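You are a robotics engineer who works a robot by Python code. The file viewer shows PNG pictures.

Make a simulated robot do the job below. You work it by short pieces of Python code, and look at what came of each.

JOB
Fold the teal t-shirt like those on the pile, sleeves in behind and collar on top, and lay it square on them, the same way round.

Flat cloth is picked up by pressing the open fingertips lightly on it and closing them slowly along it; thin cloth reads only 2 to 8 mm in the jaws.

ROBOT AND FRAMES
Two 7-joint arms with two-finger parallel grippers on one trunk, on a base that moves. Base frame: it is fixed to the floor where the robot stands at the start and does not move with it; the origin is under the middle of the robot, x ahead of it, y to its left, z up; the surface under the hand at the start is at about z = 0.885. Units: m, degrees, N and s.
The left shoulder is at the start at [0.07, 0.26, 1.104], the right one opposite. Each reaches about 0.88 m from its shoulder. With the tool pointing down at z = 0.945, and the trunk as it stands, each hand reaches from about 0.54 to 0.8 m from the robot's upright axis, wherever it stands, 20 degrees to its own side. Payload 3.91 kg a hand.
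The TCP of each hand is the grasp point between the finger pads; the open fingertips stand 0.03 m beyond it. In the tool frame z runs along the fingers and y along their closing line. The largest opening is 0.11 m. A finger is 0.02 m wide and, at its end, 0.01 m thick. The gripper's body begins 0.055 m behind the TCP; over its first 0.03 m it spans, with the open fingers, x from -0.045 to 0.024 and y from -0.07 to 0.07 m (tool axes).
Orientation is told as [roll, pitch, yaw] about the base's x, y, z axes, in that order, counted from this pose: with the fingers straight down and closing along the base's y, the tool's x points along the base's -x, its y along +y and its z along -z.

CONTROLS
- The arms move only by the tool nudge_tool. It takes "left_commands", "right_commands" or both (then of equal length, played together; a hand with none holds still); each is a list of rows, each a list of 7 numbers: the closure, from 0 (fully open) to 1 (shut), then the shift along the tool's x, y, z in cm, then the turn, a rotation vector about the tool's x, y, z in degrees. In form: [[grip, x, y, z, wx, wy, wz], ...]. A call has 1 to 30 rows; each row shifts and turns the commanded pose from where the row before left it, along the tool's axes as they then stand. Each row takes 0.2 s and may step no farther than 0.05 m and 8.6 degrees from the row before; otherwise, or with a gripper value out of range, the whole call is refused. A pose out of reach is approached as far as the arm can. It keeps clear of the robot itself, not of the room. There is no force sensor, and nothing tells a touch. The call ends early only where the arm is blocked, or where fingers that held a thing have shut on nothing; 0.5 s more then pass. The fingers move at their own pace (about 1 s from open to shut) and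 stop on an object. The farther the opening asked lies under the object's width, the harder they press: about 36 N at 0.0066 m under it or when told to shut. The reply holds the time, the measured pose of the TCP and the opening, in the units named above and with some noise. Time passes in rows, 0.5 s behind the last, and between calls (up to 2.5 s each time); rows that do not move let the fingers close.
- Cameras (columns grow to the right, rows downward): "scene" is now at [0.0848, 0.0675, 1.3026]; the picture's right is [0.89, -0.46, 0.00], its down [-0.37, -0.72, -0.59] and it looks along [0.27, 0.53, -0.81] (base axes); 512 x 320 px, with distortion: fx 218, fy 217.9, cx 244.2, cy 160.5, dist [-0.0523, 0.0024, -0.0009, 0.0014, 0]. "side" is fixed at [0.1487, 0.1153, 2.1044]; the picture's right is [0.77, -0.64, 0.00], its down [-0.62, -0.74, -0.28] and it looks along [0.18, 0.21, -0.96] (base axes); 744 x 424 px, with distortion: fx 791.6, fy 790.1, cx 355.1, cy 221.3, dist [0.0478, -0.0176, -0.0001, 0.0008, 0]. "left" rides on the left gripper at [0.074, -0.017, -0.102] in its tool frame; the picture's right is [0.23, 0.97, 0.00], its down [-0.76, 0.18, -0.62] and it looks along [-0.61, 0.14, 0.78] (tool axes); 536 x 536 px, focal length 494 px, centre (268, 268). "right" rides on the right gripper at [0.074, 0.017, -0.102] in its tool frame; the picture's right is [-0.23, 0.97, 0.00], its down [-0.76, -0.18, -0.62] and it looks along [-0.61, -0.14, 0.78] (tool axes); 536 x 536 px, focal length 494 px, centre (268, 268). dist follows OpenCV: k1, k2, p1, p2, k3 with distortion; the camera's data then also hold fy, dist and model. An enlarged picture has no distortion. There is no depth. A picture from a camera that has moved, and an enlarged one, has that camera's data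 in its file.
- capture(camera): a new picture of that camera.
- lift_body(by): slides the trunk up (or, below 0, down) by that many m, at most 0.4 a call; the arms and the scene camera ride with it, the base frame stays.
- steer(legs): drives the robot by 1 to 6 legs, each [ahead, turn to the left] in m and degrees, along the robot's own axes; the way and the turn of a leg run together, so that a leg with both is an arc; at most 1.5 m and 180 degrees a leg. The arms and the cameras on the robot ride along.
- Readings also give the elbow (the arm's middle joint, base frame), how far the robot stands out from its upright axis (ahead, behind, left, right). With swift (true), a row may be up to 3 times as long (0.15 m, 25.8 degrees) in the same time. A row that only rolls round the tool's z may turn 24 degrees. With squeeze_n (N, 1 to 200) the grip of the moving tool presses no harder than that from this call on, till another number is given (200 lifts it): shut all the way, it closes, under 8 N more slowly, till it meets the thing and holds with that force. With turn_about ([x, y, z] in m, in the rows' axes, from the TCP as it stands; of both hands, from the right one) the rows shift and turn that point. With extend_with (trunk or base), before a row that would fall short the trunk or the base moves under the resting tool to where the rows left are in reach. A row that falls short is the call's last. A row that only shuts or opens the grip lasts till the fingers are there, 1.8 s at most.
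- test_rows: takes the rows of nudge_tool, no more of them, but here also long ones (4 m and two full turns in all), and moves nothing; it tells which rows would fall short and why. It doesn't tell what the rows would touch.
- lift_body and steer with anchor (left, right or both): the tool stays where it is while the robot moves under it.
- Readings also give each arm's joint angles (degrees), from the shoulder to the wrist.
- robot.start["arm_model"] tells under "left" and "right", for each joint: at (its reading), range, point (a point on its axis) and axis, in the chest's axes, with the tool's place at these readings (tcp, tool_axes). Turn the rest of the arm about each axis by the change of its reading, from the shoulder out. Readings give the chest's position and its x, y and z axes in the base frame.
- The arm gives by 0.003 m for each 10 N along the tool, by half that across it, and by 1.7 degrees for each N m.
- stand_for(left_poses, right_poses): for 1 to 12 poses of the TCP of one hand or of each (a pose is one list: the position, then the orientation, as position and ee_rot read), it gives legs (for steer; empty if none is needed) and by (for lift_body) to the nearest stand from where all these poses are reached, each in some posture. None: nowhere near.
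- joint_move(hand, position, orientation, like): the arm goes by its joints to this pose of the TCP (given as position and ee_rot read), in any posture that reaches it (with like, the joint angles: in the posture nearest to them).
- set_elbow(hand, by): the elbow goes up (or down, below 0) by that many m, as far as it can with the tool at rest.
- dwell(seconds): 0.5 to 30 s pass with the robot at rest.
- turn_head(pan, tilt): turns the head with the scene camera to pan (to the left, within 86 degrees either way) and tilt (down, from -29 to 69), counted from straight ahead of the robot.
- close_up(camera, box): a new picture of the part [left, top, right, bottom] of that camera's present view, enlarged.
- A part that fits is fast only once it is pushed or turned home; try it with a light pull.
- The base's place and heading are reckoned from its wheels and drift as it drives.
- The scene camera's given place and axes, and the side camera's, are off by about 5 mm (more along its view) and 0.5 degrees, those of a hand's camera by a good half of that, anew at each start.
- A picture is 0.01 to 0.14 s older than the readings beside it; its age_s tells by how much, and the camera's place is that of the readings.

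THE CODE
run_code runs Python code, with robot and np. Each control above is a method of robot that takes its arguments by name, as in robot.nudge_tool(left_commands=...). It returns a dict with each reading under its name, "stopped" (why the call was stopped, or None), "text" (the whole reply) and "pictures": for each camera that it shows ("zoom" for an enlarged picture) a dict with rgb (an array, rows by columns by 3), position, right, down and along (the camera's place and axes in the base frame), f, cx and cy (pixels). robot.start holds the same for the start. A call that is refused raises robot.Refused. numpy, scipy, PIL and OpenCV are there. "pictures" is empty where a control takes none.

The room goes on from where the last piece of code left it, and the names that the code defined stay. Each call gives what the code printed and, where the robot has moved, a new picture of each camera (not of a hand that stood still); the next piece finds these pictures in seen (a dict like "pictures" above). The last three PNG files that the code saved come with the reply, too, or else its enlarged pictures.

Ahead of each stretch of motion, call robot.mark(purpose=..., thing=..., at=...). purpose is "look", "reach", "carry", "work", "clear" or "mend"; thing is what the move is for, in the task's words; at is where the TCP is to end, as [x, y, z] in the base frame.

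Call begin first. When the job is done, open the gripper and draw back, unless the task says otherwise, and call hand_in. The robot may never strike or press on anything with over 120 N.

Request:
begin()

```text
The code runs in /workdir/runs/start0.
t: 0.0
left_position: [0.3588, 0.5217, 1.1214]
left_ee_rot: [0.0, 0.1, -0.1]
left_finger_gap: 0.1102
left_joint angles: [-0.6, 138.7, 3.4, 107.7, -73.2, 46.4, 116.6]
left_elbow: [0.104, 0.508, 1.3891]
right_position: [0.4529, 0.0633, 1.2056]
right_ee_rot: [0.0, 0.0, 0.1]
right_finger_gap: 0.1102
right_joint angles: [157.8, -15.4, -134.2, 75.1, -26.6, 77.3, -158.6]
right_elbow: [0.226, -0.138, 1.428]
trunk travel left (down, up): [-0.614, 0.326]
robot x, y, heading: [-0.0005, 0.002, -0.1]
stands out: [0.5, 0.28, 0.59, 0.33]
chest position: [0.0002, 0.0003, 1.1037]
chest axes: [[1.0, 0.0, -0.0001], [0.0, 1.0, -0.0003], [0.0001, 0.0003, 1.0]]
head pan, tilt: [62.7, 53.7]
at 0 s; pictures: scene, right, left, side
```

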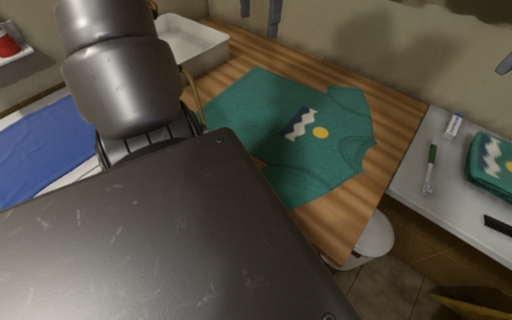

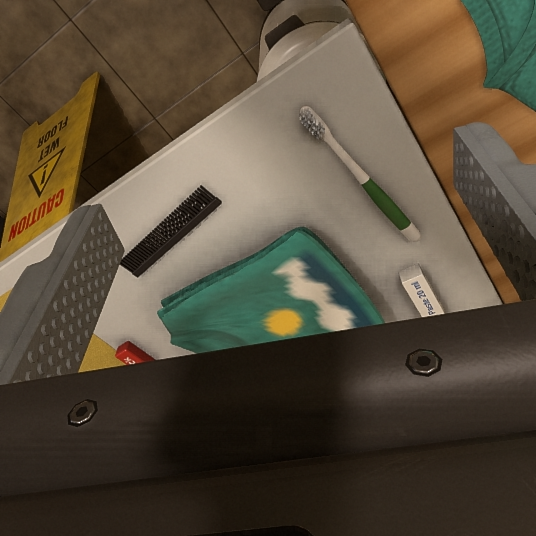

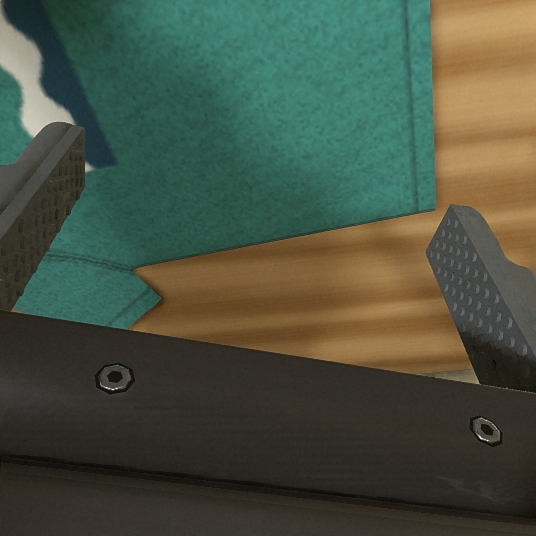

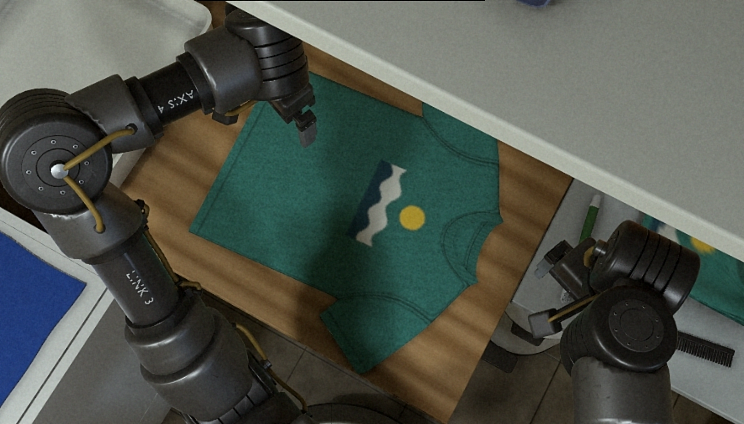

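```python
import numpy as np, cv2, json
from PIL import Image
s=robot.start
for k,v in s.items():
    if k not in('pictures','text'): print(k,v)
for k,p in s['pictures'].items():
    print(k,{a:(b if a!='rgb' else b.shape) for a,b in p.items()})
z=robot.close_up(camera='scene',box=[380,80,512,260])
Image.fromarray(z['pictures']['zoom']['rgb']).save('z1.png')
print({a:(b if a!='rgb' else b.shape) for a,b in z['pictures']['zoom'].items()})
z2=robot.close_up(camera='right',box=[130,180,430,400])
Image.fromarray(z2['pictures']['zoom']['rgb']).save('z2.png')
z3=robot.close_up(camera='side',box=[160,40,560,400])
Image.fromarray(z3['pictures']['zoom']['rgb']).save('z3.png')
```

```text
stopped None
t 0.0
left_position [0.3588, 0.5217, 1.1214]
left_ee_rot [0.0, 0.1, -0.1]
left_finger_gap 0.1102
left_joint angles [-0.6, 138.7, 3.4, 107.7, -73.2, 46.4, 116.6]
left_elbow [0.104, 0.508, 1.3891]
right_position [0.4529, 0.0633, 1.2056]
right_ee_rot [0.0, 0.0, 0.1]
right_finger_gap 0.1102
right_joint angles [157.8, -15.4, -134.2, 75.1, -26.6, 77.3, -158.6]
right_elbow [0.226, -0.138, 1.428]
trunk travel left (down, up) [-0.614, 0.326]
robot x, y, heading [-0.0005, 0.002, -0.1]
stands out [0.5, 0.28, 0.59, 0.33]
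chest position [0.0002, 0.0003, 1.1037]
chest axes [[1.0, 0.0, -0.0001], [0.0, 1.0, -0.0003], [0.0001, 0.0003, 1.0]]
head pan, tilt [62.7, 53.7]
arm_model {'left': {'at': [-0.57, 138.73, 3.42, 107.7, -73.2, 46.45, 116.6], 'range': [[-66.0, 170.0], [-23.0, 147.0], [-147.0, 147.0], [2.0, 144.0], [-84.0, 84.0], [-115.0, 115.0], [-172.0, 172.0]], 'point': [[0.0699, 0.1875, 0.0001], [0.0699, 0.2599, 0.0001], [0.0707, 0.3347, 0.0855], [0.1036, 0.508, 0.2855], [0.3335, 0.4706, 0.2615], [0.3587, 0.5209, 0.2081], [0.3587, 0.5209, 0.1531]], 'axis': [[0.0, -1.0, -0.0003], [1.0, 0.0, -0.0098], [-0.0073, -0.6594, -0.7518], [0.0532, 0.7504, -0.6588], [-0.3106, -0.6146, -0.7252], [-0.8932, 0.4497, 0.0014], [0.001, -0.0012, 1.0]], 'slides': [False, False, False, False, False, False, False], 'tcp': [0.3585, 0.5211, 0.0181], 'tool_axes': [[-1.0, 0.0021, 0.001], [0.0021, 1.0, 0.0012], [-0.001, 0.0012, -1.0]]}, 'right': {'at': [157.8, -15.42, -134.22, 75.09, -26.61, 77.33, -158.61], 'range': [[-66.0, 170.0], [-23.0, 147.0], [-147.0, 147.0], [2.0, 144.0], [-84.0, 84.0], [-115.0, 115.0], [-172.0, 172.0]], 'point': [[0.0699, -0.1881, 0.0], [0.0699, -0.2604, 0.0], [0.1112, -0.2303, 0.1013], [0.2255, -0.1385, 0.3242], [0.3822, 0.0348, 0.3091], [0.4526, 0.0625, 0.2921], [0.4526, 0.0625, 0.2371]], 'axis': [[0.0, -1.0, -0.0003], [0.9259, 0.0001, -0.3777], [0.3641, 0.2656, 0.8927], [-0.7336, 0.6722, 0.0992], [0.2043, 0.0789, 0.9757], [-0.3656, 0.9308, 0.0013], [-0.0001, 0.0013, -1.0]], 'slides': [False, False, False, False, False, False, False], 'tcp': [0.4526, 0.0627, 0.1021], 'tool_axes': [[-1.0, -0.0009, 0.0001], [-0.0009, 1.0, 0.0013], [-0.0001, 0.0013, -1.0]]}}
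scene {'position': array([0.0848, 0.0675, 1.3026]), 'right': array([ 0.8888, -0.4583,  0.    ]), 'down': array([-0.3693, -0.7162, -0.5921]), 'along': array([ 0.2714,  0.5263, -0.8059]), 'f': 218.0, 'cx': 244.2, 'cy': 160.5, 'fy': 217.9, 'dist': array([-0.0523,  0.0024, -0.0009,  0.0014,  0.    ]), 'model': 'radial', 'age_s': 0.035, 'rgb': (320, 512, 3)}
right {'position': array([0.3793, 0.0791, 1.308 ]), 'right': array([0.2262, 0.9741, 0.0018]), 'down': array([ 0.7619, -0.1781,  0.6227]), 'along': array([ 0.6069, -0.1395, -0.7825]), 'f': 493.6, 'cx': 268.0, 'cy': 268.0, 'age_s': 0.049, 'rgb': (536, 536, 3)}
left {'position': array([0.2853, 0.504 , 1.2249]), 'right': array([-0.2253,  0.9742,  0.002 ]), 'down': array([0.7626, 0.1752, 0.6227]), 'along': array([ 0.6063,  0.1418, -0.7825]), 'f': 493.6, 'cx': 268.0, 'cy': 268.0, 'age_s': 0.035, 'rgb': (536, 536, 3)}
side {'position': array([0.1487, 0.1153, 2.1044]), 'right': array([ 0.7676, -0.6409,  0.    ]), 'down': array([-0.6162, -0.738 , -0.2752]), 'along': array([ 0.1764,  0.2112, -0.9614]), 'f': 791.6, 'cx': 355.1, 'cy': 221.3, 'fy': 790.1, 'dist': array([ 0.0478, -0.0176, -0.0001,  0.0008,  0.    ]), 'model': 'radial', 'age_s': 0.031, 'rgb': (424, 744, 3)}
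{'position': array([0.0848, 0.0675, 1.3026]), 'right': array([ 0.8888, -0.4583,  0.    ]), 'down': array([-0.3693, -0.7162, -0.5921]), 'along': array([ 0.2714,  0.5263, -0.8059]), 'f': 351.1, 'cx': 17.9, 'cy': 141.7, 'age_s': 0.035, 'rgb': (320, 512, 3)}
at 0 s; pictures: z1.png, z2.png, z3.png
```

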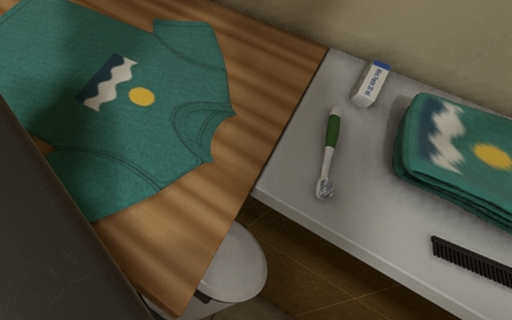

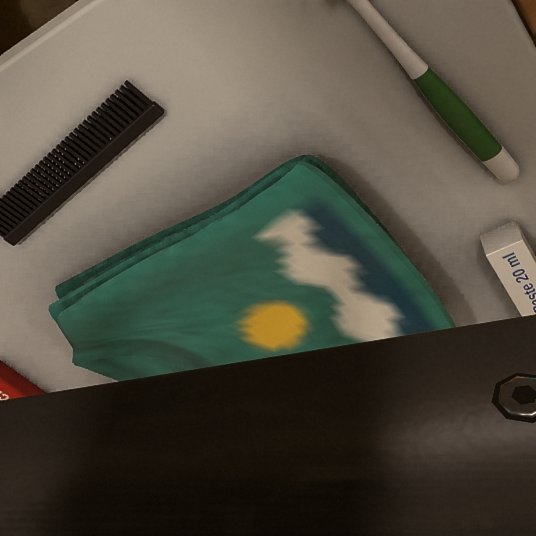

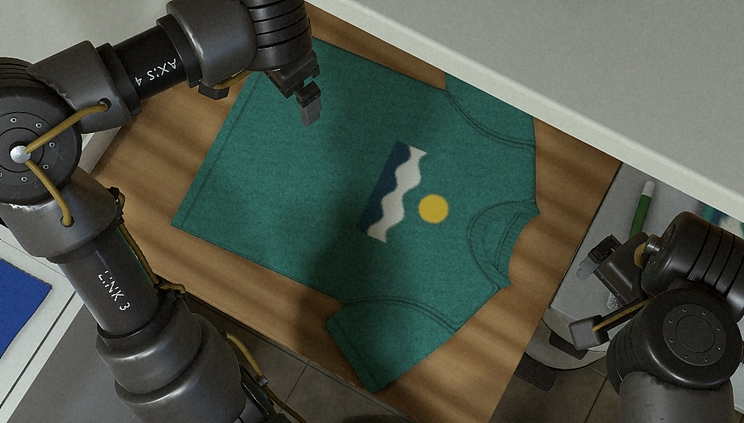

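```python
from scipy.spatial.transform import Rotation as Rot
def K(p): return np.array([[p['f'],0,p['cx']],[0,p.get('fy',p['f']),p['cy']],[0,0,1.]])
def Rm(p): return np.array([p['right'],p['down'],p['along']])
def D(p): return np.array(p.get('dist',np.zeros(5)),float)
def ray(p,uv):
    n=cv2.undistortPoints(np.array([[uv]],float),K(p),D(p))[0,0]
    d=Rm(p).T@np.array([n[0],n[1],1.]); return d/np.linalg.norm(d)
def onz(p,uv,z):
    d=ray(p,uv); o=np.array(p['position']); return o+d*(z-o[2])/d[2]
def proj(p,P):
    P=np.atleast_2d(np.array(P,float)); c=(P-np.array(p['position']))@Rm(p).T
    return cv2.projectPoints(c,np.zeros(3),np.zeros(3),K(p),D(p))[0][:,0]
def tri(obs):
    A=np.zeros((3,3));b=np.zeros(3)
    for p,uv in obs:
        d=ray(p,uv);M=np.eye(3)-np.outer(d,d);A+=M;b+=M@np.array(p['position'])
    X=np.linalg.solve(A,b)
    return X,[np.round(proj(p,X)[0]-uv,1) for p,uv in obs]
def save(p,n,sc=1):
    im=p['rgb'] if isinstance(p,dict) else p
    if sc!=1: im=cv2.resize(im,None,fx=sc,fy=sc,interpolation=cv2.INTER_CUBIC)
    Image.fromarray(im).save(n)
P0=dict(robot.start['pictures'])
robot.mark(purpose='look',thing='the pile of shirts',at=[0.4529,0.0633,1.2056])
r=robot.turn_head(pan=12,tilt=36)
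print(r['text'])
c=robot.capture(camera='scene')['pictures']['scene']; S1=c
save(c,'a.png',2)
```

```text
t: 1.6
left_position: [0.3588, 0.5217, 1.1214]
left_ee_rot: [0.0, 0.1, -0.1]
left_finger_gap: 0.1102
left_joint angles: [-0.6, 138.7, 3.4, 107.7, -73.2, 46.4, 116.6]
left_elbow: [0.104, 0.508, 1.3891]
right_position: [0.4529, 0.0633, 1.2056]
right_ee_rot: [0.0, 0.0, 0.1]
right_finger_gap: 0.1102
right_joint angles: [157.8, -15.4, -134.2, 75.1, -26.6, 77.3, -158.6]
right_elbow: [0.226, -0.138, 1.428]
trunk travel left (down, up): [-0.614, 0.326]
robot x, y, heading: [-0.0005, 0.002, -0.1]
stands out: [0.5, 0.28, 0.59, 0.33]
chest position: [0.0002, 0.0003, 1.1037]
chest axes: [[1.0, 0.0, -0.0001], [0.0, 1.0, -0.0003], [0.0001, 0.0003, 1.0]]
head pan, tilt: [12.1, 36.0]
at 2 s; pictures: scene, side, a.png
```

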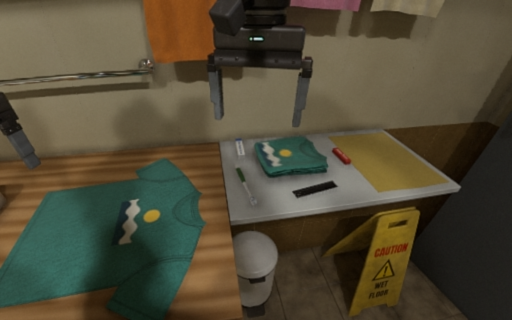

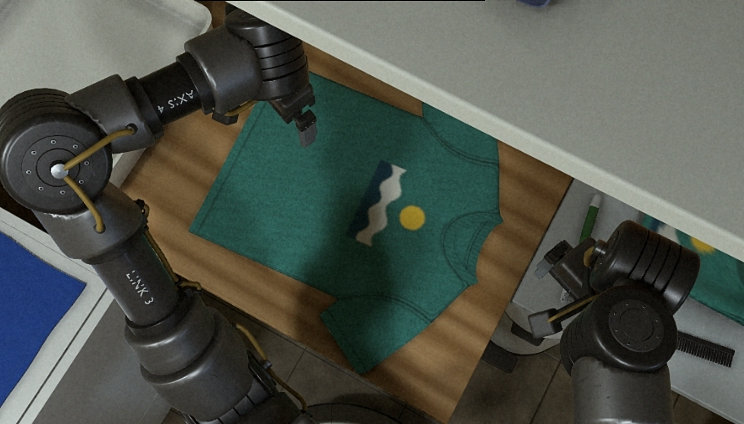

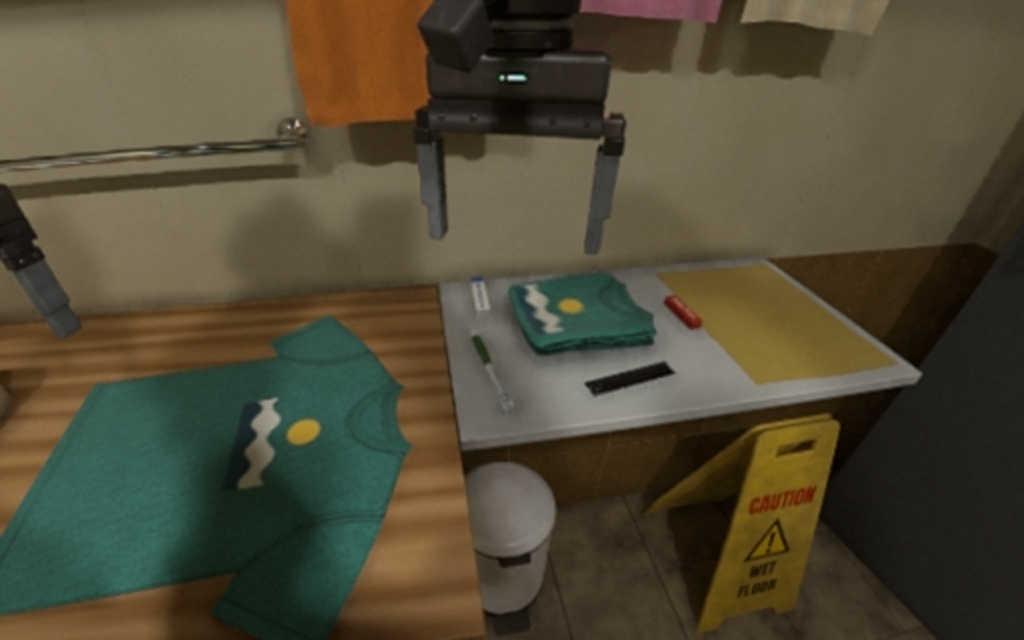

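```python
z=robot.close_up(camera='scene',box=[245,125,341,185]); ZP=z['pictures']['zoom']
save(ZP,'a.png',2)
z=robot.close_up(camera='scene',box=[0,140,260,320]); ZS=z['pictures']['zoom']
save(ZS,'b.png',2)
SD=robot.capture(camera='side')['pictures']['side']
save(SD,'c.png',2)
```

```text
at 2 s; pictures: a.png, b.png, c.png
```

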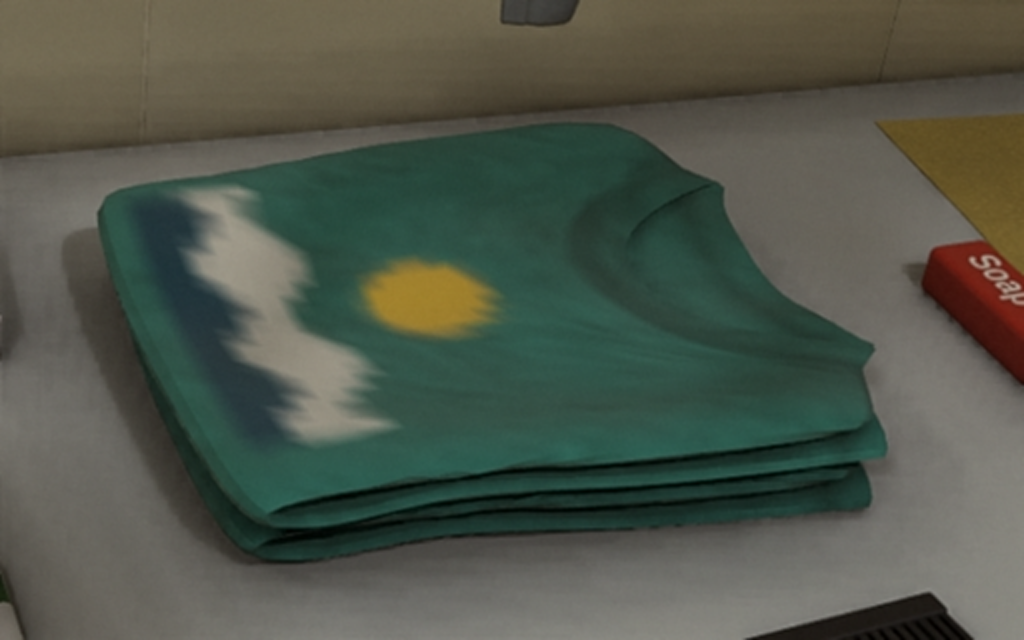

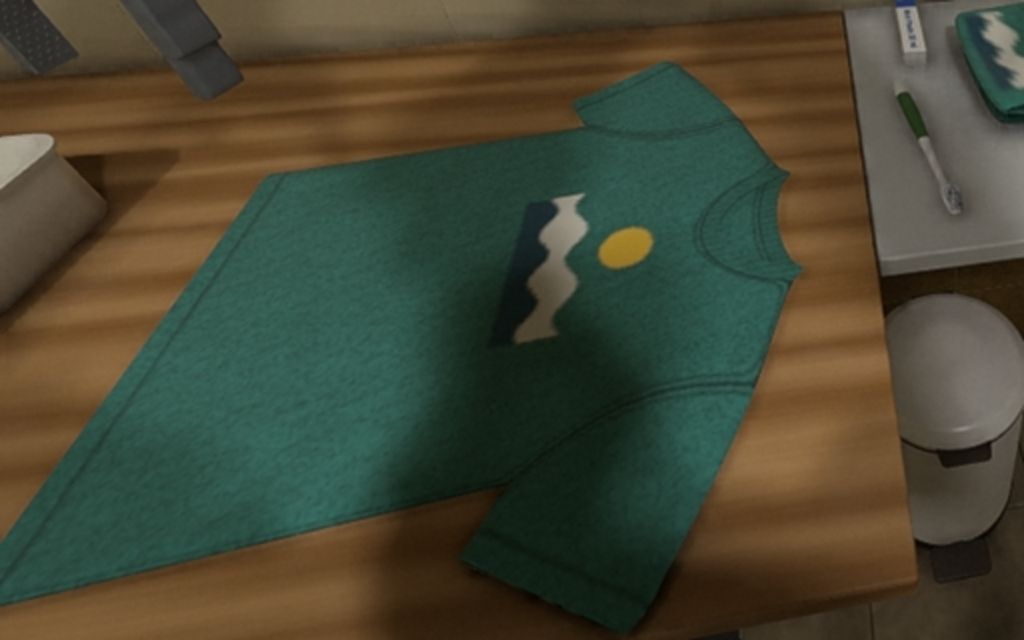

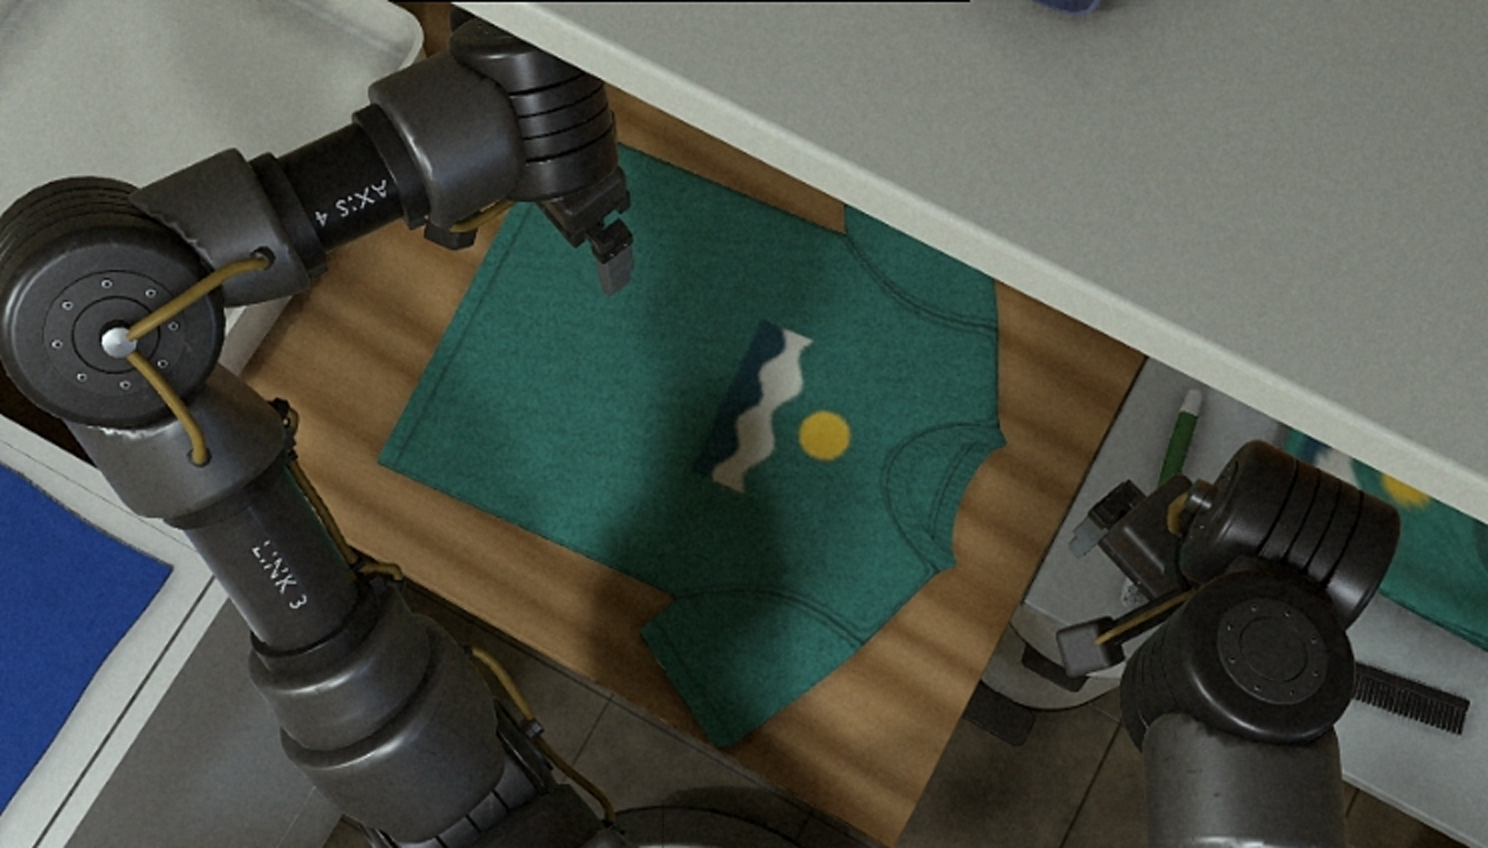

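```python
def ortho(p,z,x0,x1,y0,y1,res=0.001,grid=0.05):
    # image: up=+x, left=+y
    xs=np.arange(x1,x0,-res); ys=np.arange(y1,y0,-res)
    Y,X=np.meshgrid(ys,xs)
    P=np.stack([X.ravel(),Y.ravel(),np.full(X.size,z)],1)
    c=(P-np.array(p['position']))@Rm(p).T
    xn=c[:,0]/c[:,2]; yn=c[:,1]/c[:,2]; d=D(p); r2=xn**2+yn**2
    k=1+d[0]*r2+d[1]*r2**2
    xd=xn*k+2*d[2]*xn*yn+d[3]*(r2+2*xn**2); yd=yn*k+d[2]*(r2+2*yn**2)+2*d[3]*xn*yn
    u=xd*p['f']+p['cx']; v=yd*p.get('fy',p['f'])+p['cy']
    bad=(c[:,2]<=0)|(r2>4); u[bad]=-1; v[bad]=-1
    im=cv2.remap(p['rgb'],u.reshape(X.shape).astype(np.float32),v.reshape(X.shape).astype(np.float32),cv2.INTER_CUBIC)
    im=np.ascontiguousarray(im)
    if grid:
        ov=im.copy()
        for x in np.arange(np.ceil(x0/grid)*grid,x1,grid):
            j=int(round((x1-x)/res)); cv2.line(ov,(0,j),(im.shape[1],j),(255,255,255),1)
        for y in np.arange(np.ceil(y0/grid)*grid,y1,grid):
            i=int(round((y1-y)/res)); cv2.line(ov,(i,0),(i,im.shape[0]),(255,255,255),1)
        im=cv2.addWeighted(ov,0.25,im,0.75,0)
        for x in np.arange(np.ceil(x0/grid)*grid,x1,grid):
            j=int(round((x1-x)/res)); cv2.putText(im,'%.2f'%x,(2,j-2),0,0.4,(255,255,0),1)
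        for y in np.arange(np.ceil(y0/grid)*grid,y1,grid):
            i=int(round((y1-y)/res)); cv2.putText(im,'%.2f'%y,(i+2,12),0,0.4,(255,255,0),1)
    return im
save(ortho(SD,0.885,0.0,0.95,-0.3,1.0),'a.png')
save(ortho(S1,0.885,0.0,0.95,-0.5,0.9),'b.png')
save(ortho(P0['scene'],0.885,0.0,1.05,-0.3,1.1),'c.png')
h=lambda a:(a[0]/2,a[1]/2)
print('sun',tri([(SD,h((825,435))),(ZS,h((626,247)))]))
print('collar far',tri([(SD,h((1005,444))),(ZS,h((789,173)))]))
print('collar near',tri([(SD,h((953,568))),(ZS,h((802,270)))]))
print('pit near',tri([(SD,h((673,599))),(ZS,h((505,485)))]))
print('pit far',tri([(SD,h((845,235))),(ZS,h((585,126)))]))
print('sl near',tri([(SD,h((641,633))),(ZS,h((461,558)))]))
print('sl near2',tri([(SD,h((724,748))),(ZS,h((628,632)))]))
print('pile sun',tri([(P0['right'],(283,321.5)),(ZP,h((430,298)))]))
print('comb',tri([(P0['right'],(201,186)),(S1,h((586,382)))]))
print('brush',tri([(P0['right'],(303,108)),(S1,h((510,411)))]))
print('table corner',tri([(P0['right'],(350,20)),(S1,h((462,443)))]))
```

```text
sun (array([0.44659731, 0.32912661, 0.88605923]), [array([-0.2,  0. ]), array([ 0.3, -0.1])])
collar far (array([0.55180297, 0.23099814, 0.88735849]), [array([0.1, 0. ]), array([0., 0.])])
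collar near (array([0.45193752, 0.18233641, 0.88923626]), [array([0.4, 0.1]), array([-0.3,  0.1])])
pit near (array([0.26993797, 0.3042689 , 0.88297572]), [array([ 0.6, -0.2]), array([-0.7,  0.7])])
pit far (array([0.57259944, 0.44943743, 0.88663518]), [array([-0.4,  0. ]), array([ 0.4, -0.1])])
sl near (array([0.23237174, 0.29953278, 0.88645257]), [array([-0.2,  0.1]), array([ 0.4, -0.4])])
sl near2 (array([0.22402131, 0.19213557, 0.88356674]), [array([-1.2,  0.5]), array([ 1.7, -2.1])])
pile sun (array([0.75175944, 0.0099548 , 0.92562401]), [array([-0.,  0.]), array([-0. ,  0.1])])
comb (array([ 0.56911753, -0.02136361,  0.93169506]), [array([ 2.2, -1.7]), array([ 0.9, -0.3])])
brush (array([0.54106427, 0.0743993 , 0.88390831]), [array([ 0.8, -0.4]), array([ 0.3, -0. ])])
table corner (array([0.48224644, 0.12518369, 0.8751918 ]), [array([ 2.3, -1.2]), array([ 0.8, -0. ])])
at 2 s; pictures: a.png, b.png, c.png
```

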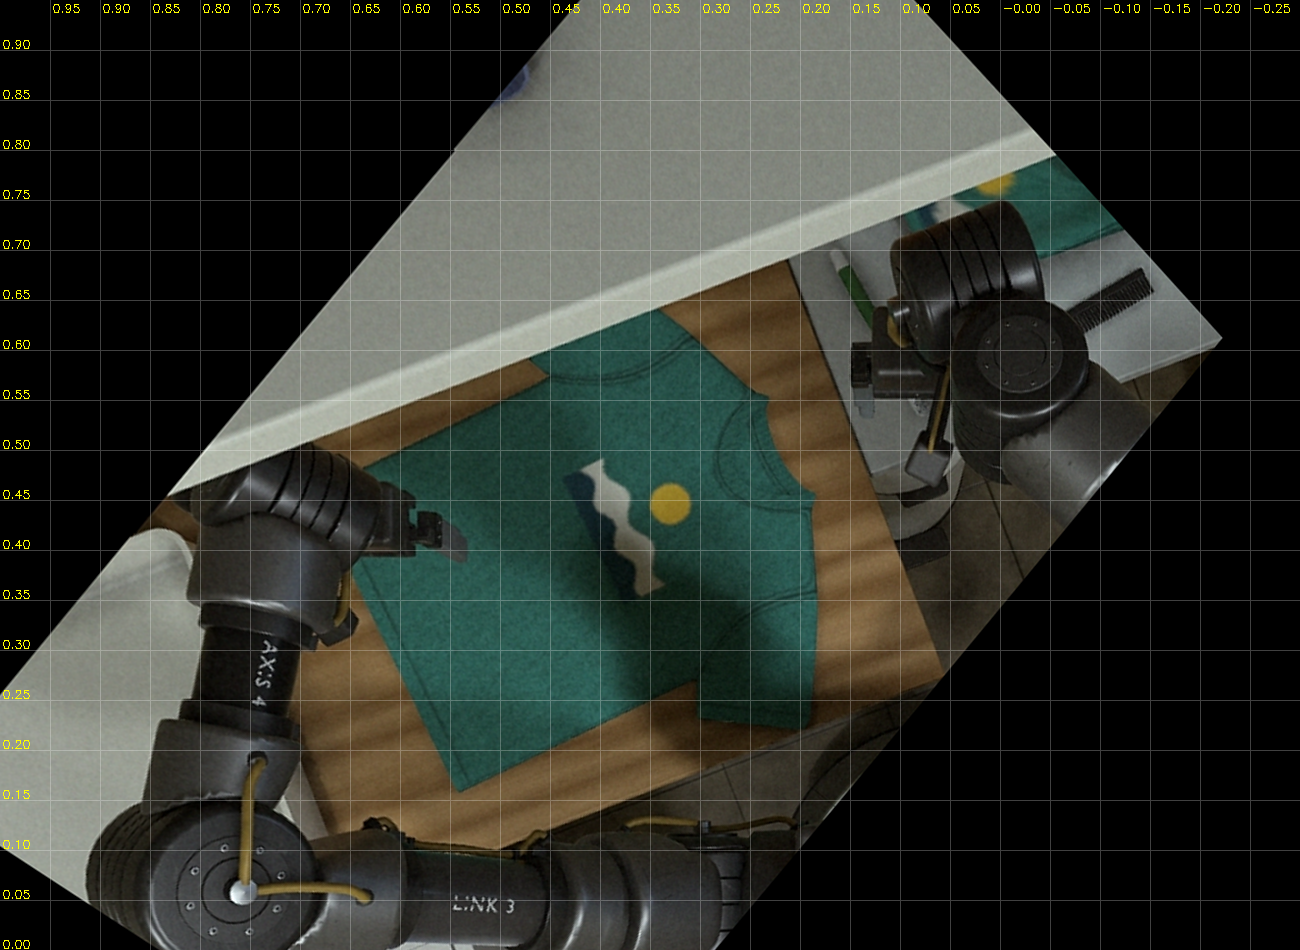

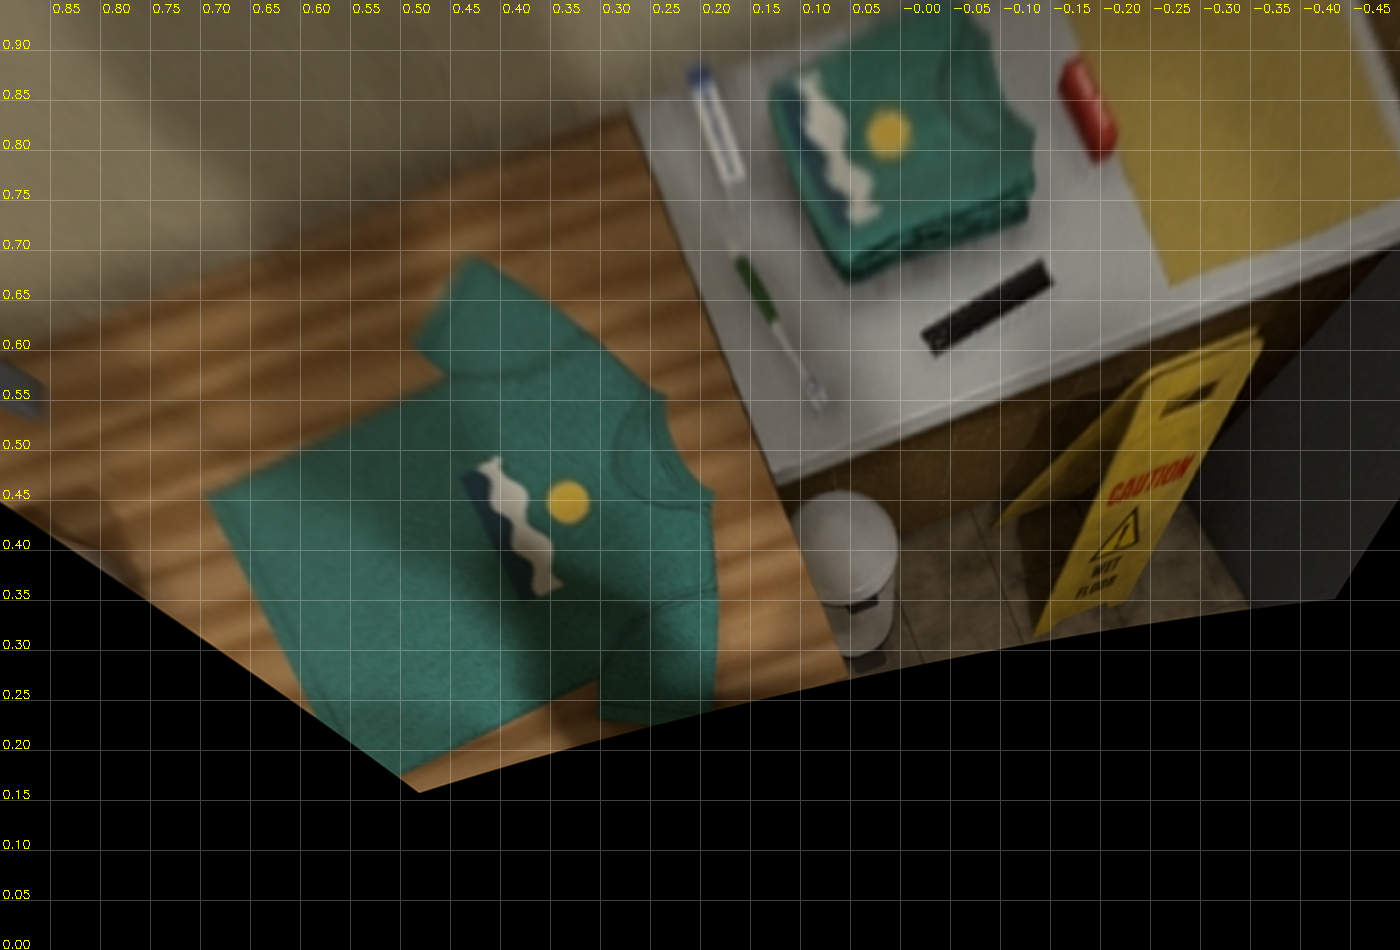

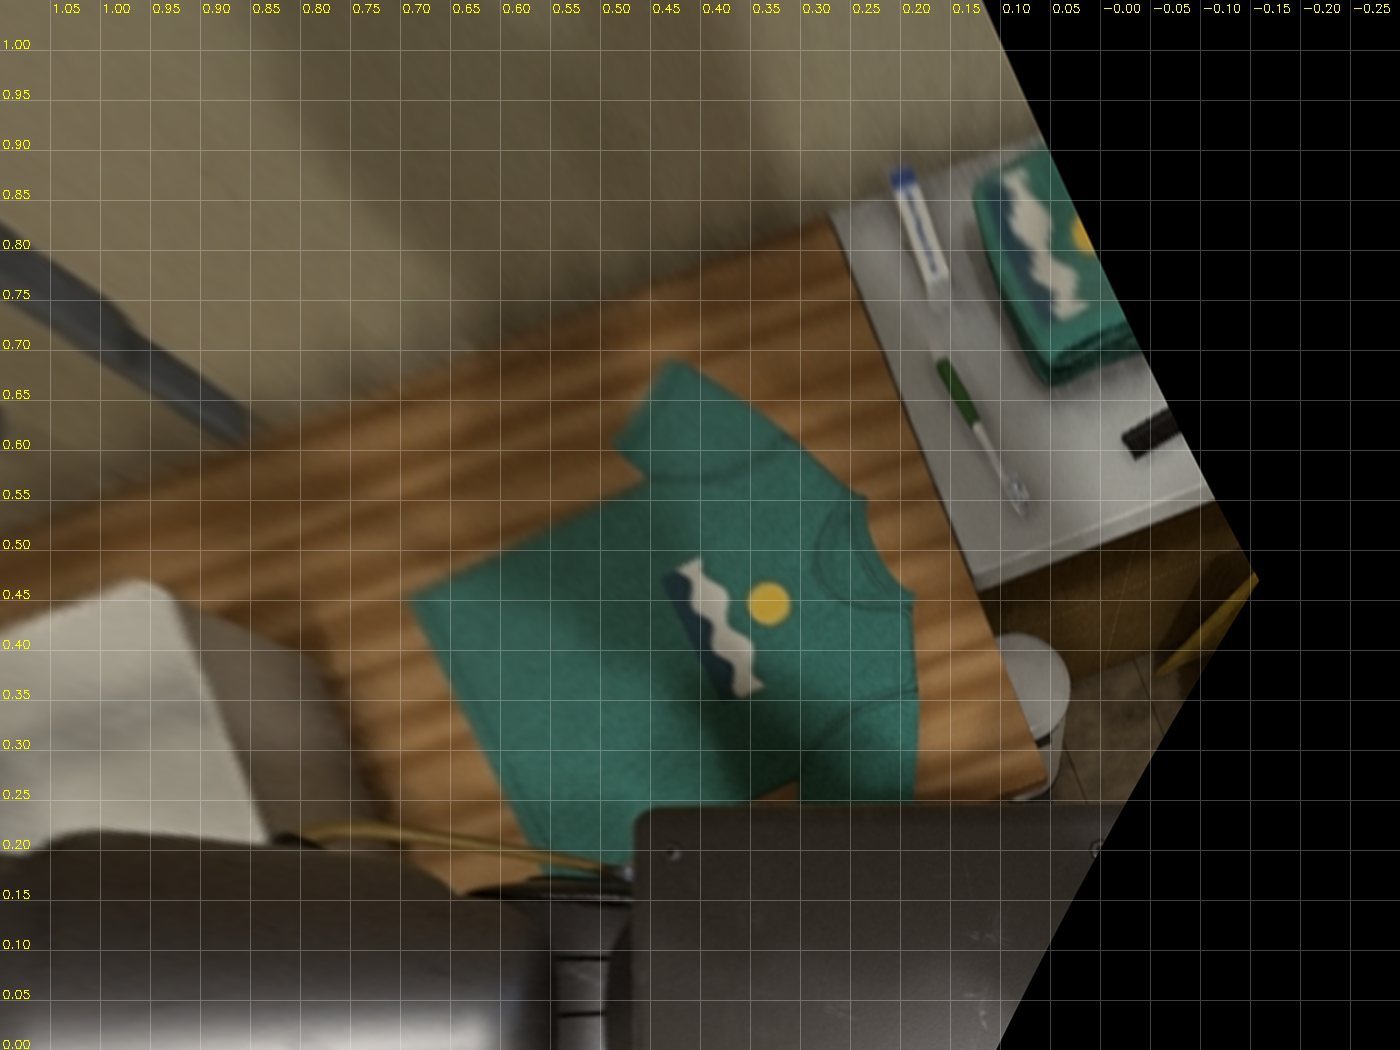

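```python
save(ortho(ZP,0.922,0.58,0.92,-0.18,0.18,res=0.0004,grid=0.02),'a.png')
save(ortho(z2['pictures']['zoom'],0.922,0.58,0.92,-0.18,0.18,res=0.0004,grid=0.02),'b.png')
robot.mark(purpose='look',thing='the shelf over the table',at=[0.4529,0.0633,1.2056])
r=robot.turn_head(pan=35,tilt=5)
S2=robot.capture(camera='scene')['pictures']['scene']
save(S2,'c.png',2)
```

```text
at 3 s; pictures: scene, side, a.png, b.png, c.png
```

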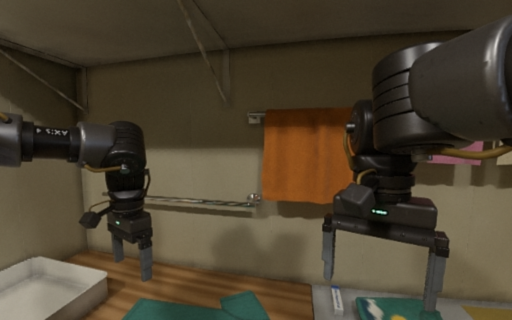

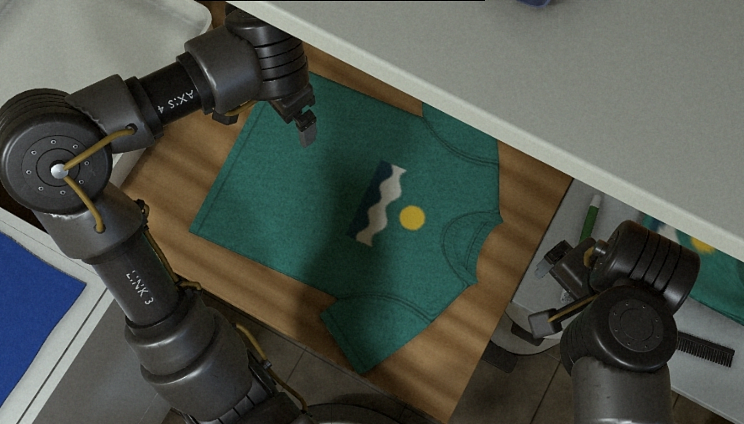

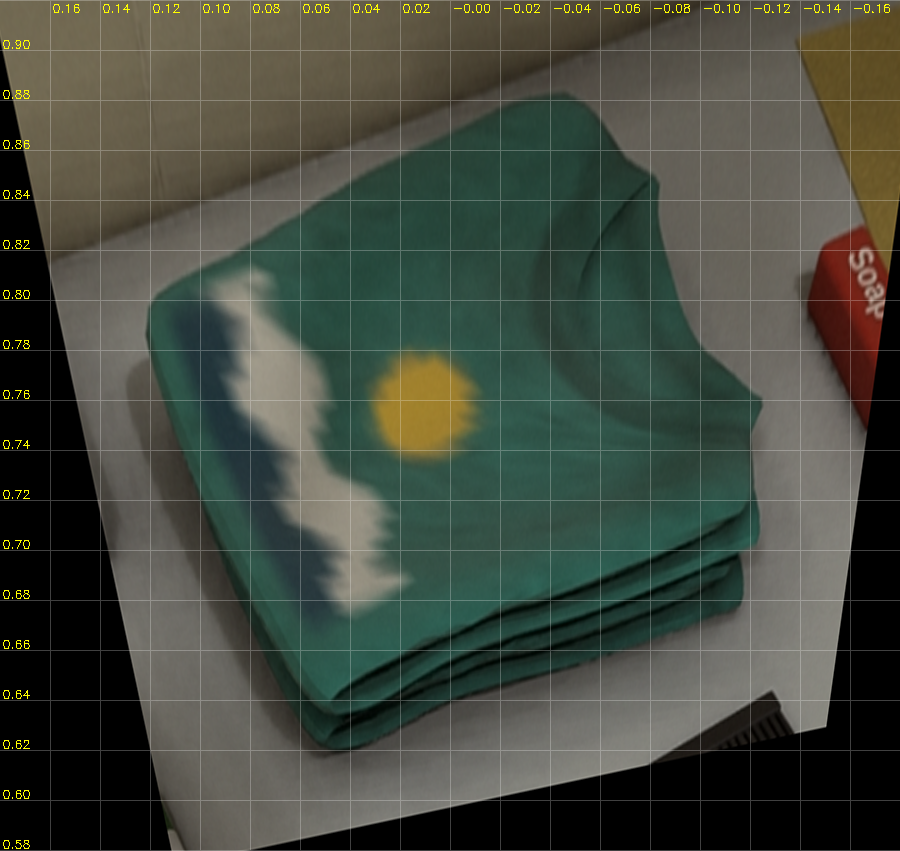

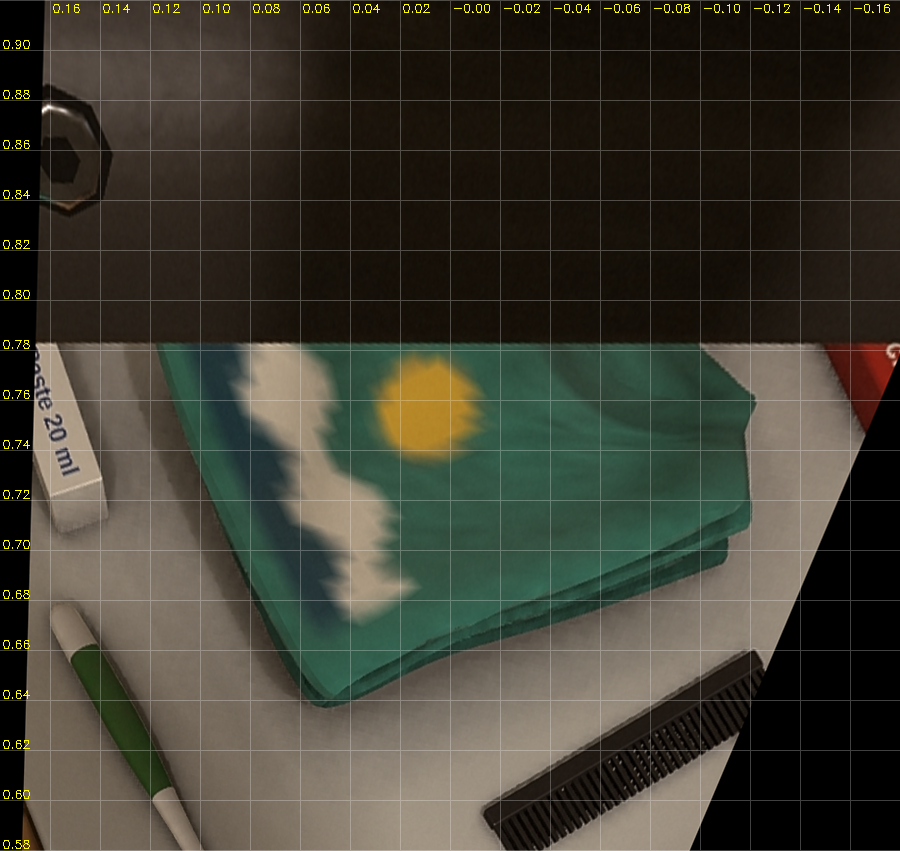

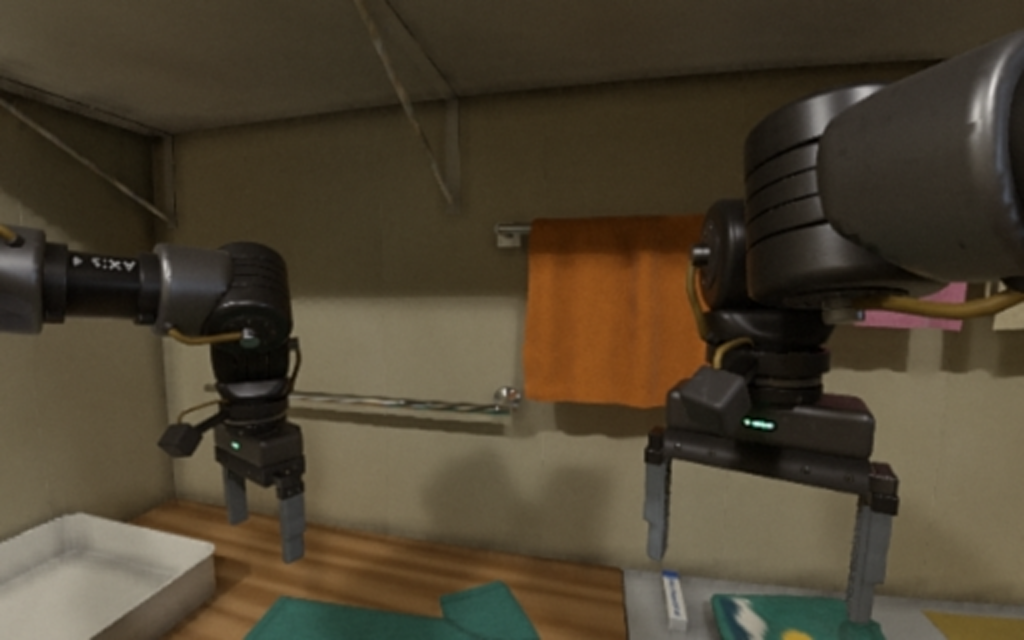

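```python
# table frame
a=onz(SD,h((892,846)),0.885); b=onz(SD,h((1146,356)),0.885); c_=onz(SD,h((400,578)),0.885)
print(a,b,c_,np.degrees(np.arctan2(*(b-a)[[1,0]])))
TH=np.radians(20.8); eD=np.array([np.cos(TH),np.sin(TH),0]); eL=np.array([-np.sin(TH),np.cos(TH),0])
T=lambda P:np.round([P@eD,P@eL,P[2]],3)
print('near edge',T(a),T(c_),'wall',T(onz(ZS,h((843,12)),0.885)),T(onz(ZS,h((60,75)),0.885)))
def ondepth(p,uv,dep):
    d=ray(p,uv);o=np.array(p['position']);return o+d*(dep-o@eD)/(d@eD)
for n,uv in dict(shelf=(455,97),shelf2=(800,65),shelf3=(175,135),brk=(455,208),rail=(510,398),towelrail=(510,235),towelbot=(600,405),pinkbot=(920,328),corner=(176,500)).items():
    print(n,T(ondepth(S2,h(uv),0.88)))
zs=ondepth(S2,h((455,97)),0.88)[2]
for uv in [(610,84),(1146,356),(1487,535)]: print('shelf front',T(onz(SD,h(uv),zs)))
print('strut', T(onz(S2,h((385,2)),zs)))
print('washer',[T(onz(SD,h(uv),0.85)) for uv in [(215,580),(30,820),(0,420)]])
print('tray',[T(onz(P0['scene'],uv,0.885)) for uv in [(228,60),(190,82)]],[T(onz(SD,h(uv),0.97)) for uv in [(422,45),(230,370)]])
print('tray top',tri([(S2,h((214,545))),(P0['scene'],(229,36))]))
print('base edge',[onz(SD,h(uv),0.3) for uv in [(690,805),(780,825),(630,812)]])
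print('bin',tri([(S1,h((505,508))),(P0['scene'],(370,232))]), T(onz(SD,h((1000,715)),0.02)))
print('sign',[T(onz(S1,h(uv),0)) for uv in [(700,630),(790,610),(648,514)]])
```

```text
[0.27572864 0.05644147 0.885     ] [0.6904006  0.21298438 0.885     ] [0.11594114 0.45383676 0.885     ] 20.68203401651187
near edge [ 0.278 -0.045  0.885] [0.27  0.383 0.885] wall [ 0.874 -0.045  0.885] [0.871 0.799 0.885]
shelf [0.88  0.254 1.703]
shelf2 [ 0.88  -0.281  1.703]
shelf3 [0.88  0.893 1.701]
brk [0.88  0.255 1.512]
rail [0.88  0.155 1.178]
towelrail [0.88  0.156 1.462]
towelbot [ 0.88  -0.     1.175]
pinkbot [ 0.88  -0.458  1.317]
corner [0.88 0.96 0.87]
shelf front [0.358 0.187 1.703]
shelf front [0.358 0.022 1.703]
shelf front [ 0.356 -0.074  1.703]
strut [0.61  0.249 1.703]
washer [array([0.199, 0.52 , 0.85 ]), array([-0.024,  0.537,  0.85 ]), array([0.224, 0.749, 0.85 ])]
tray [array([0.631, 0.587, 0.885]), array([0.45 , 0.584, 0.885])] [array([0.639, 0.577, 0.97 ]), array([0.336, 0.557, 0.97 ])]
tray top (array([0.40137565, 0.79526597, 0.95680479]), [array([-0.4, -0.2]), array([0.3, 0.2])])
base edge [array([0.19381825, 0.20431409, 0.3       ]), array([0.25650997, 0.12401269, 0.3       ]), array([0.13795442, 0.24114105, 0.3       ])]
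bin (array([0.59743655, 0.08197414, 0.54051297]), [array([0.6, 0.9]), array([ 0.1, -1.2])]) [ 0.563 -0.162  0.02 ]
sign [array([ 0.466, -0.654, -0.   ]), array([ 0.464, -0.929,  0.   ]), array([ 0.808, -0.66 ,  0.   ])]
at 3 s; pictures: none, as the robot has not moved
```

```python
from scipy.optimize import least_squares
AM=robot.start['arm_model']
def rodr(a,t):
    Kx=np.array([[0,-a[2],a[1]],[a[2],0,-a[0]],[-a[1],a[0],0]]); return np.eye(3)+np.sin(t)*Kx+(1-np.cos(t))*Kx@Kx
def fk(hand,q):
    m=AM[hand]; R=np.eye(3); t=np.zeros(3); pts=[]
    for i in range(7):
        p=np.array(m['point'][i]); a=np.array(m['axis'][i]); a=a/np.linalg.norm(a)
        pts.append(R@p+t)
        Ri=rodr(a,np.radians(q[i]-m['at'][i])); t=R@(p-Ri@p)+t; R=R@Ri
    return R@np.array(m['tcp'])+t, R@np.array(m['tool_axes']).T, np.array(pts)
R0=np.diag([-1.,1,-1])
def rpy2R(e): return Rot.from_euler('xyz',e,degrees=True).as_matrix()@R0
def R2rpy(R): return Rot.from_matrix(R@R0.T).as_euler('xyz',degrees=True)
def Rz(d): return rodr(np.array([0,0,1.]),np.radians(d))
def ik(hand,P,R,stand,q0,w=0.0):
    x,y,hd,zc=stand; B=Rz(hd); Pc=B.T@(np.array(P)-[x,y,zc]); Rc=B.T@R
    rg=np.array(AM[hand]['range']); lo=rg[:,0]+3; hi=rg[:,1]-3
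    q0=np.clip(q0,lo+.01,hi-.01)
    def f(q):
        p,Rr,_=fk(hand,q); return np.r_[(p-Pc)*1000,Rot.from_matrix(Rr.T@Rc).as_rotvec()*300,(q-q0)*0.003]
    r=least_squares(f,q0,bounds=(lo,hi),max_nfev=60)
    return r.x,np.linalg.norm(r.fun[:6])
kp={}
for n,uv in dict(collF=(789,173),collN=(802,270),pitN=(505,485),pitF=(585,126),slN1=(461,558),slN2=(628,632),slF1=(573,104),slF2=(670,61),hemF=(269,175),sun=(626,247)).items(): kp[n]=onz(ZS,h(uv),0.886)
kp['hemN']=onz(SD,h((379,461)),0.886)
uu=(kp['hemF']-kp['hemN'])+(kp['pitF']-kp['pitN'])+(kp['collF']-kp['collN']); vv=(kp['hemF']+kp['hemN'])-(kp['collF']+kp['collN'])
print(np.degrees(np.arctan2(uu[1],uu[0])),np.degrees(np.arctan2(vv[1],vv[0]))-90)
SA=25.9; eU=Rz(SA)@[1,0,0]; eV=Rz(SA)@[0,1,0]; eZ=np.array([0,0,1.])
O=(kp['hemF']+kp['hemN'])/2-0.22*eV; O[2]=0.885
W=lambda u,v,z=0:O+u*eU+v*eV+z*eZ
SF=lambda P:np.round([(P-O)@eU,(P-O)@eV,P[2]-O[2]],4)
print(O)
for n in kp: print(n,SF(kp[n]))
for hand in('left','right'):
    m=AM[hand]; print(hand,[round(np.linalg.norm(np.array(m['point'][i+1])-m['point'][i]),3) for i in range(6)])
print('towel corner',T(tri([(S2,h((525,401))),(S1,h((311,124)))])[0]),T(tri([(S2,h((510,398))),(S1,h((293,130)))])[0]))
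```

```text
26.432297390347216 25.88434644391066
[0.40247117 0.41642456 0.885     ]
collF [ 0.0548 -0.2321  0.001 ]
collN [-0.055  -0.2327  0.001 ]
pitN [-0.1692 -0.0451  0.001 ]
pitF [ 0.168  -0.0437  0.001 ]
slN1 [-0.2042 -0.0303  0.001 ]
slN2 [-0.2607 -0.123   0.001 ]
slF1 [ 0.2074 -0.0268  0.001 ]
slF2 [ 0.2628 -0.1191  0.001 ]
hemF [0.164  0.2226 0.001 ]
sun [ 0.0014 -0.0974  0.001 ]
hemN [-0.164   0.2174  0.001 ]
left [np.float64(0.072), np.float64(0.114), np.float64(0.267), np.float64(0.234), np.float64(0.078), np.float64(0.055)]
right [np.float64(0.072), np.float64(0.113), np.float64(0.267), np.float64(0.234), np.float64(0.078), np.float64(0.055)]
towel corner [0.753 0.105 1.21 ] [0.823 0.144 1.192]
at 3 s; pictures: none, as the robot has not moved
```

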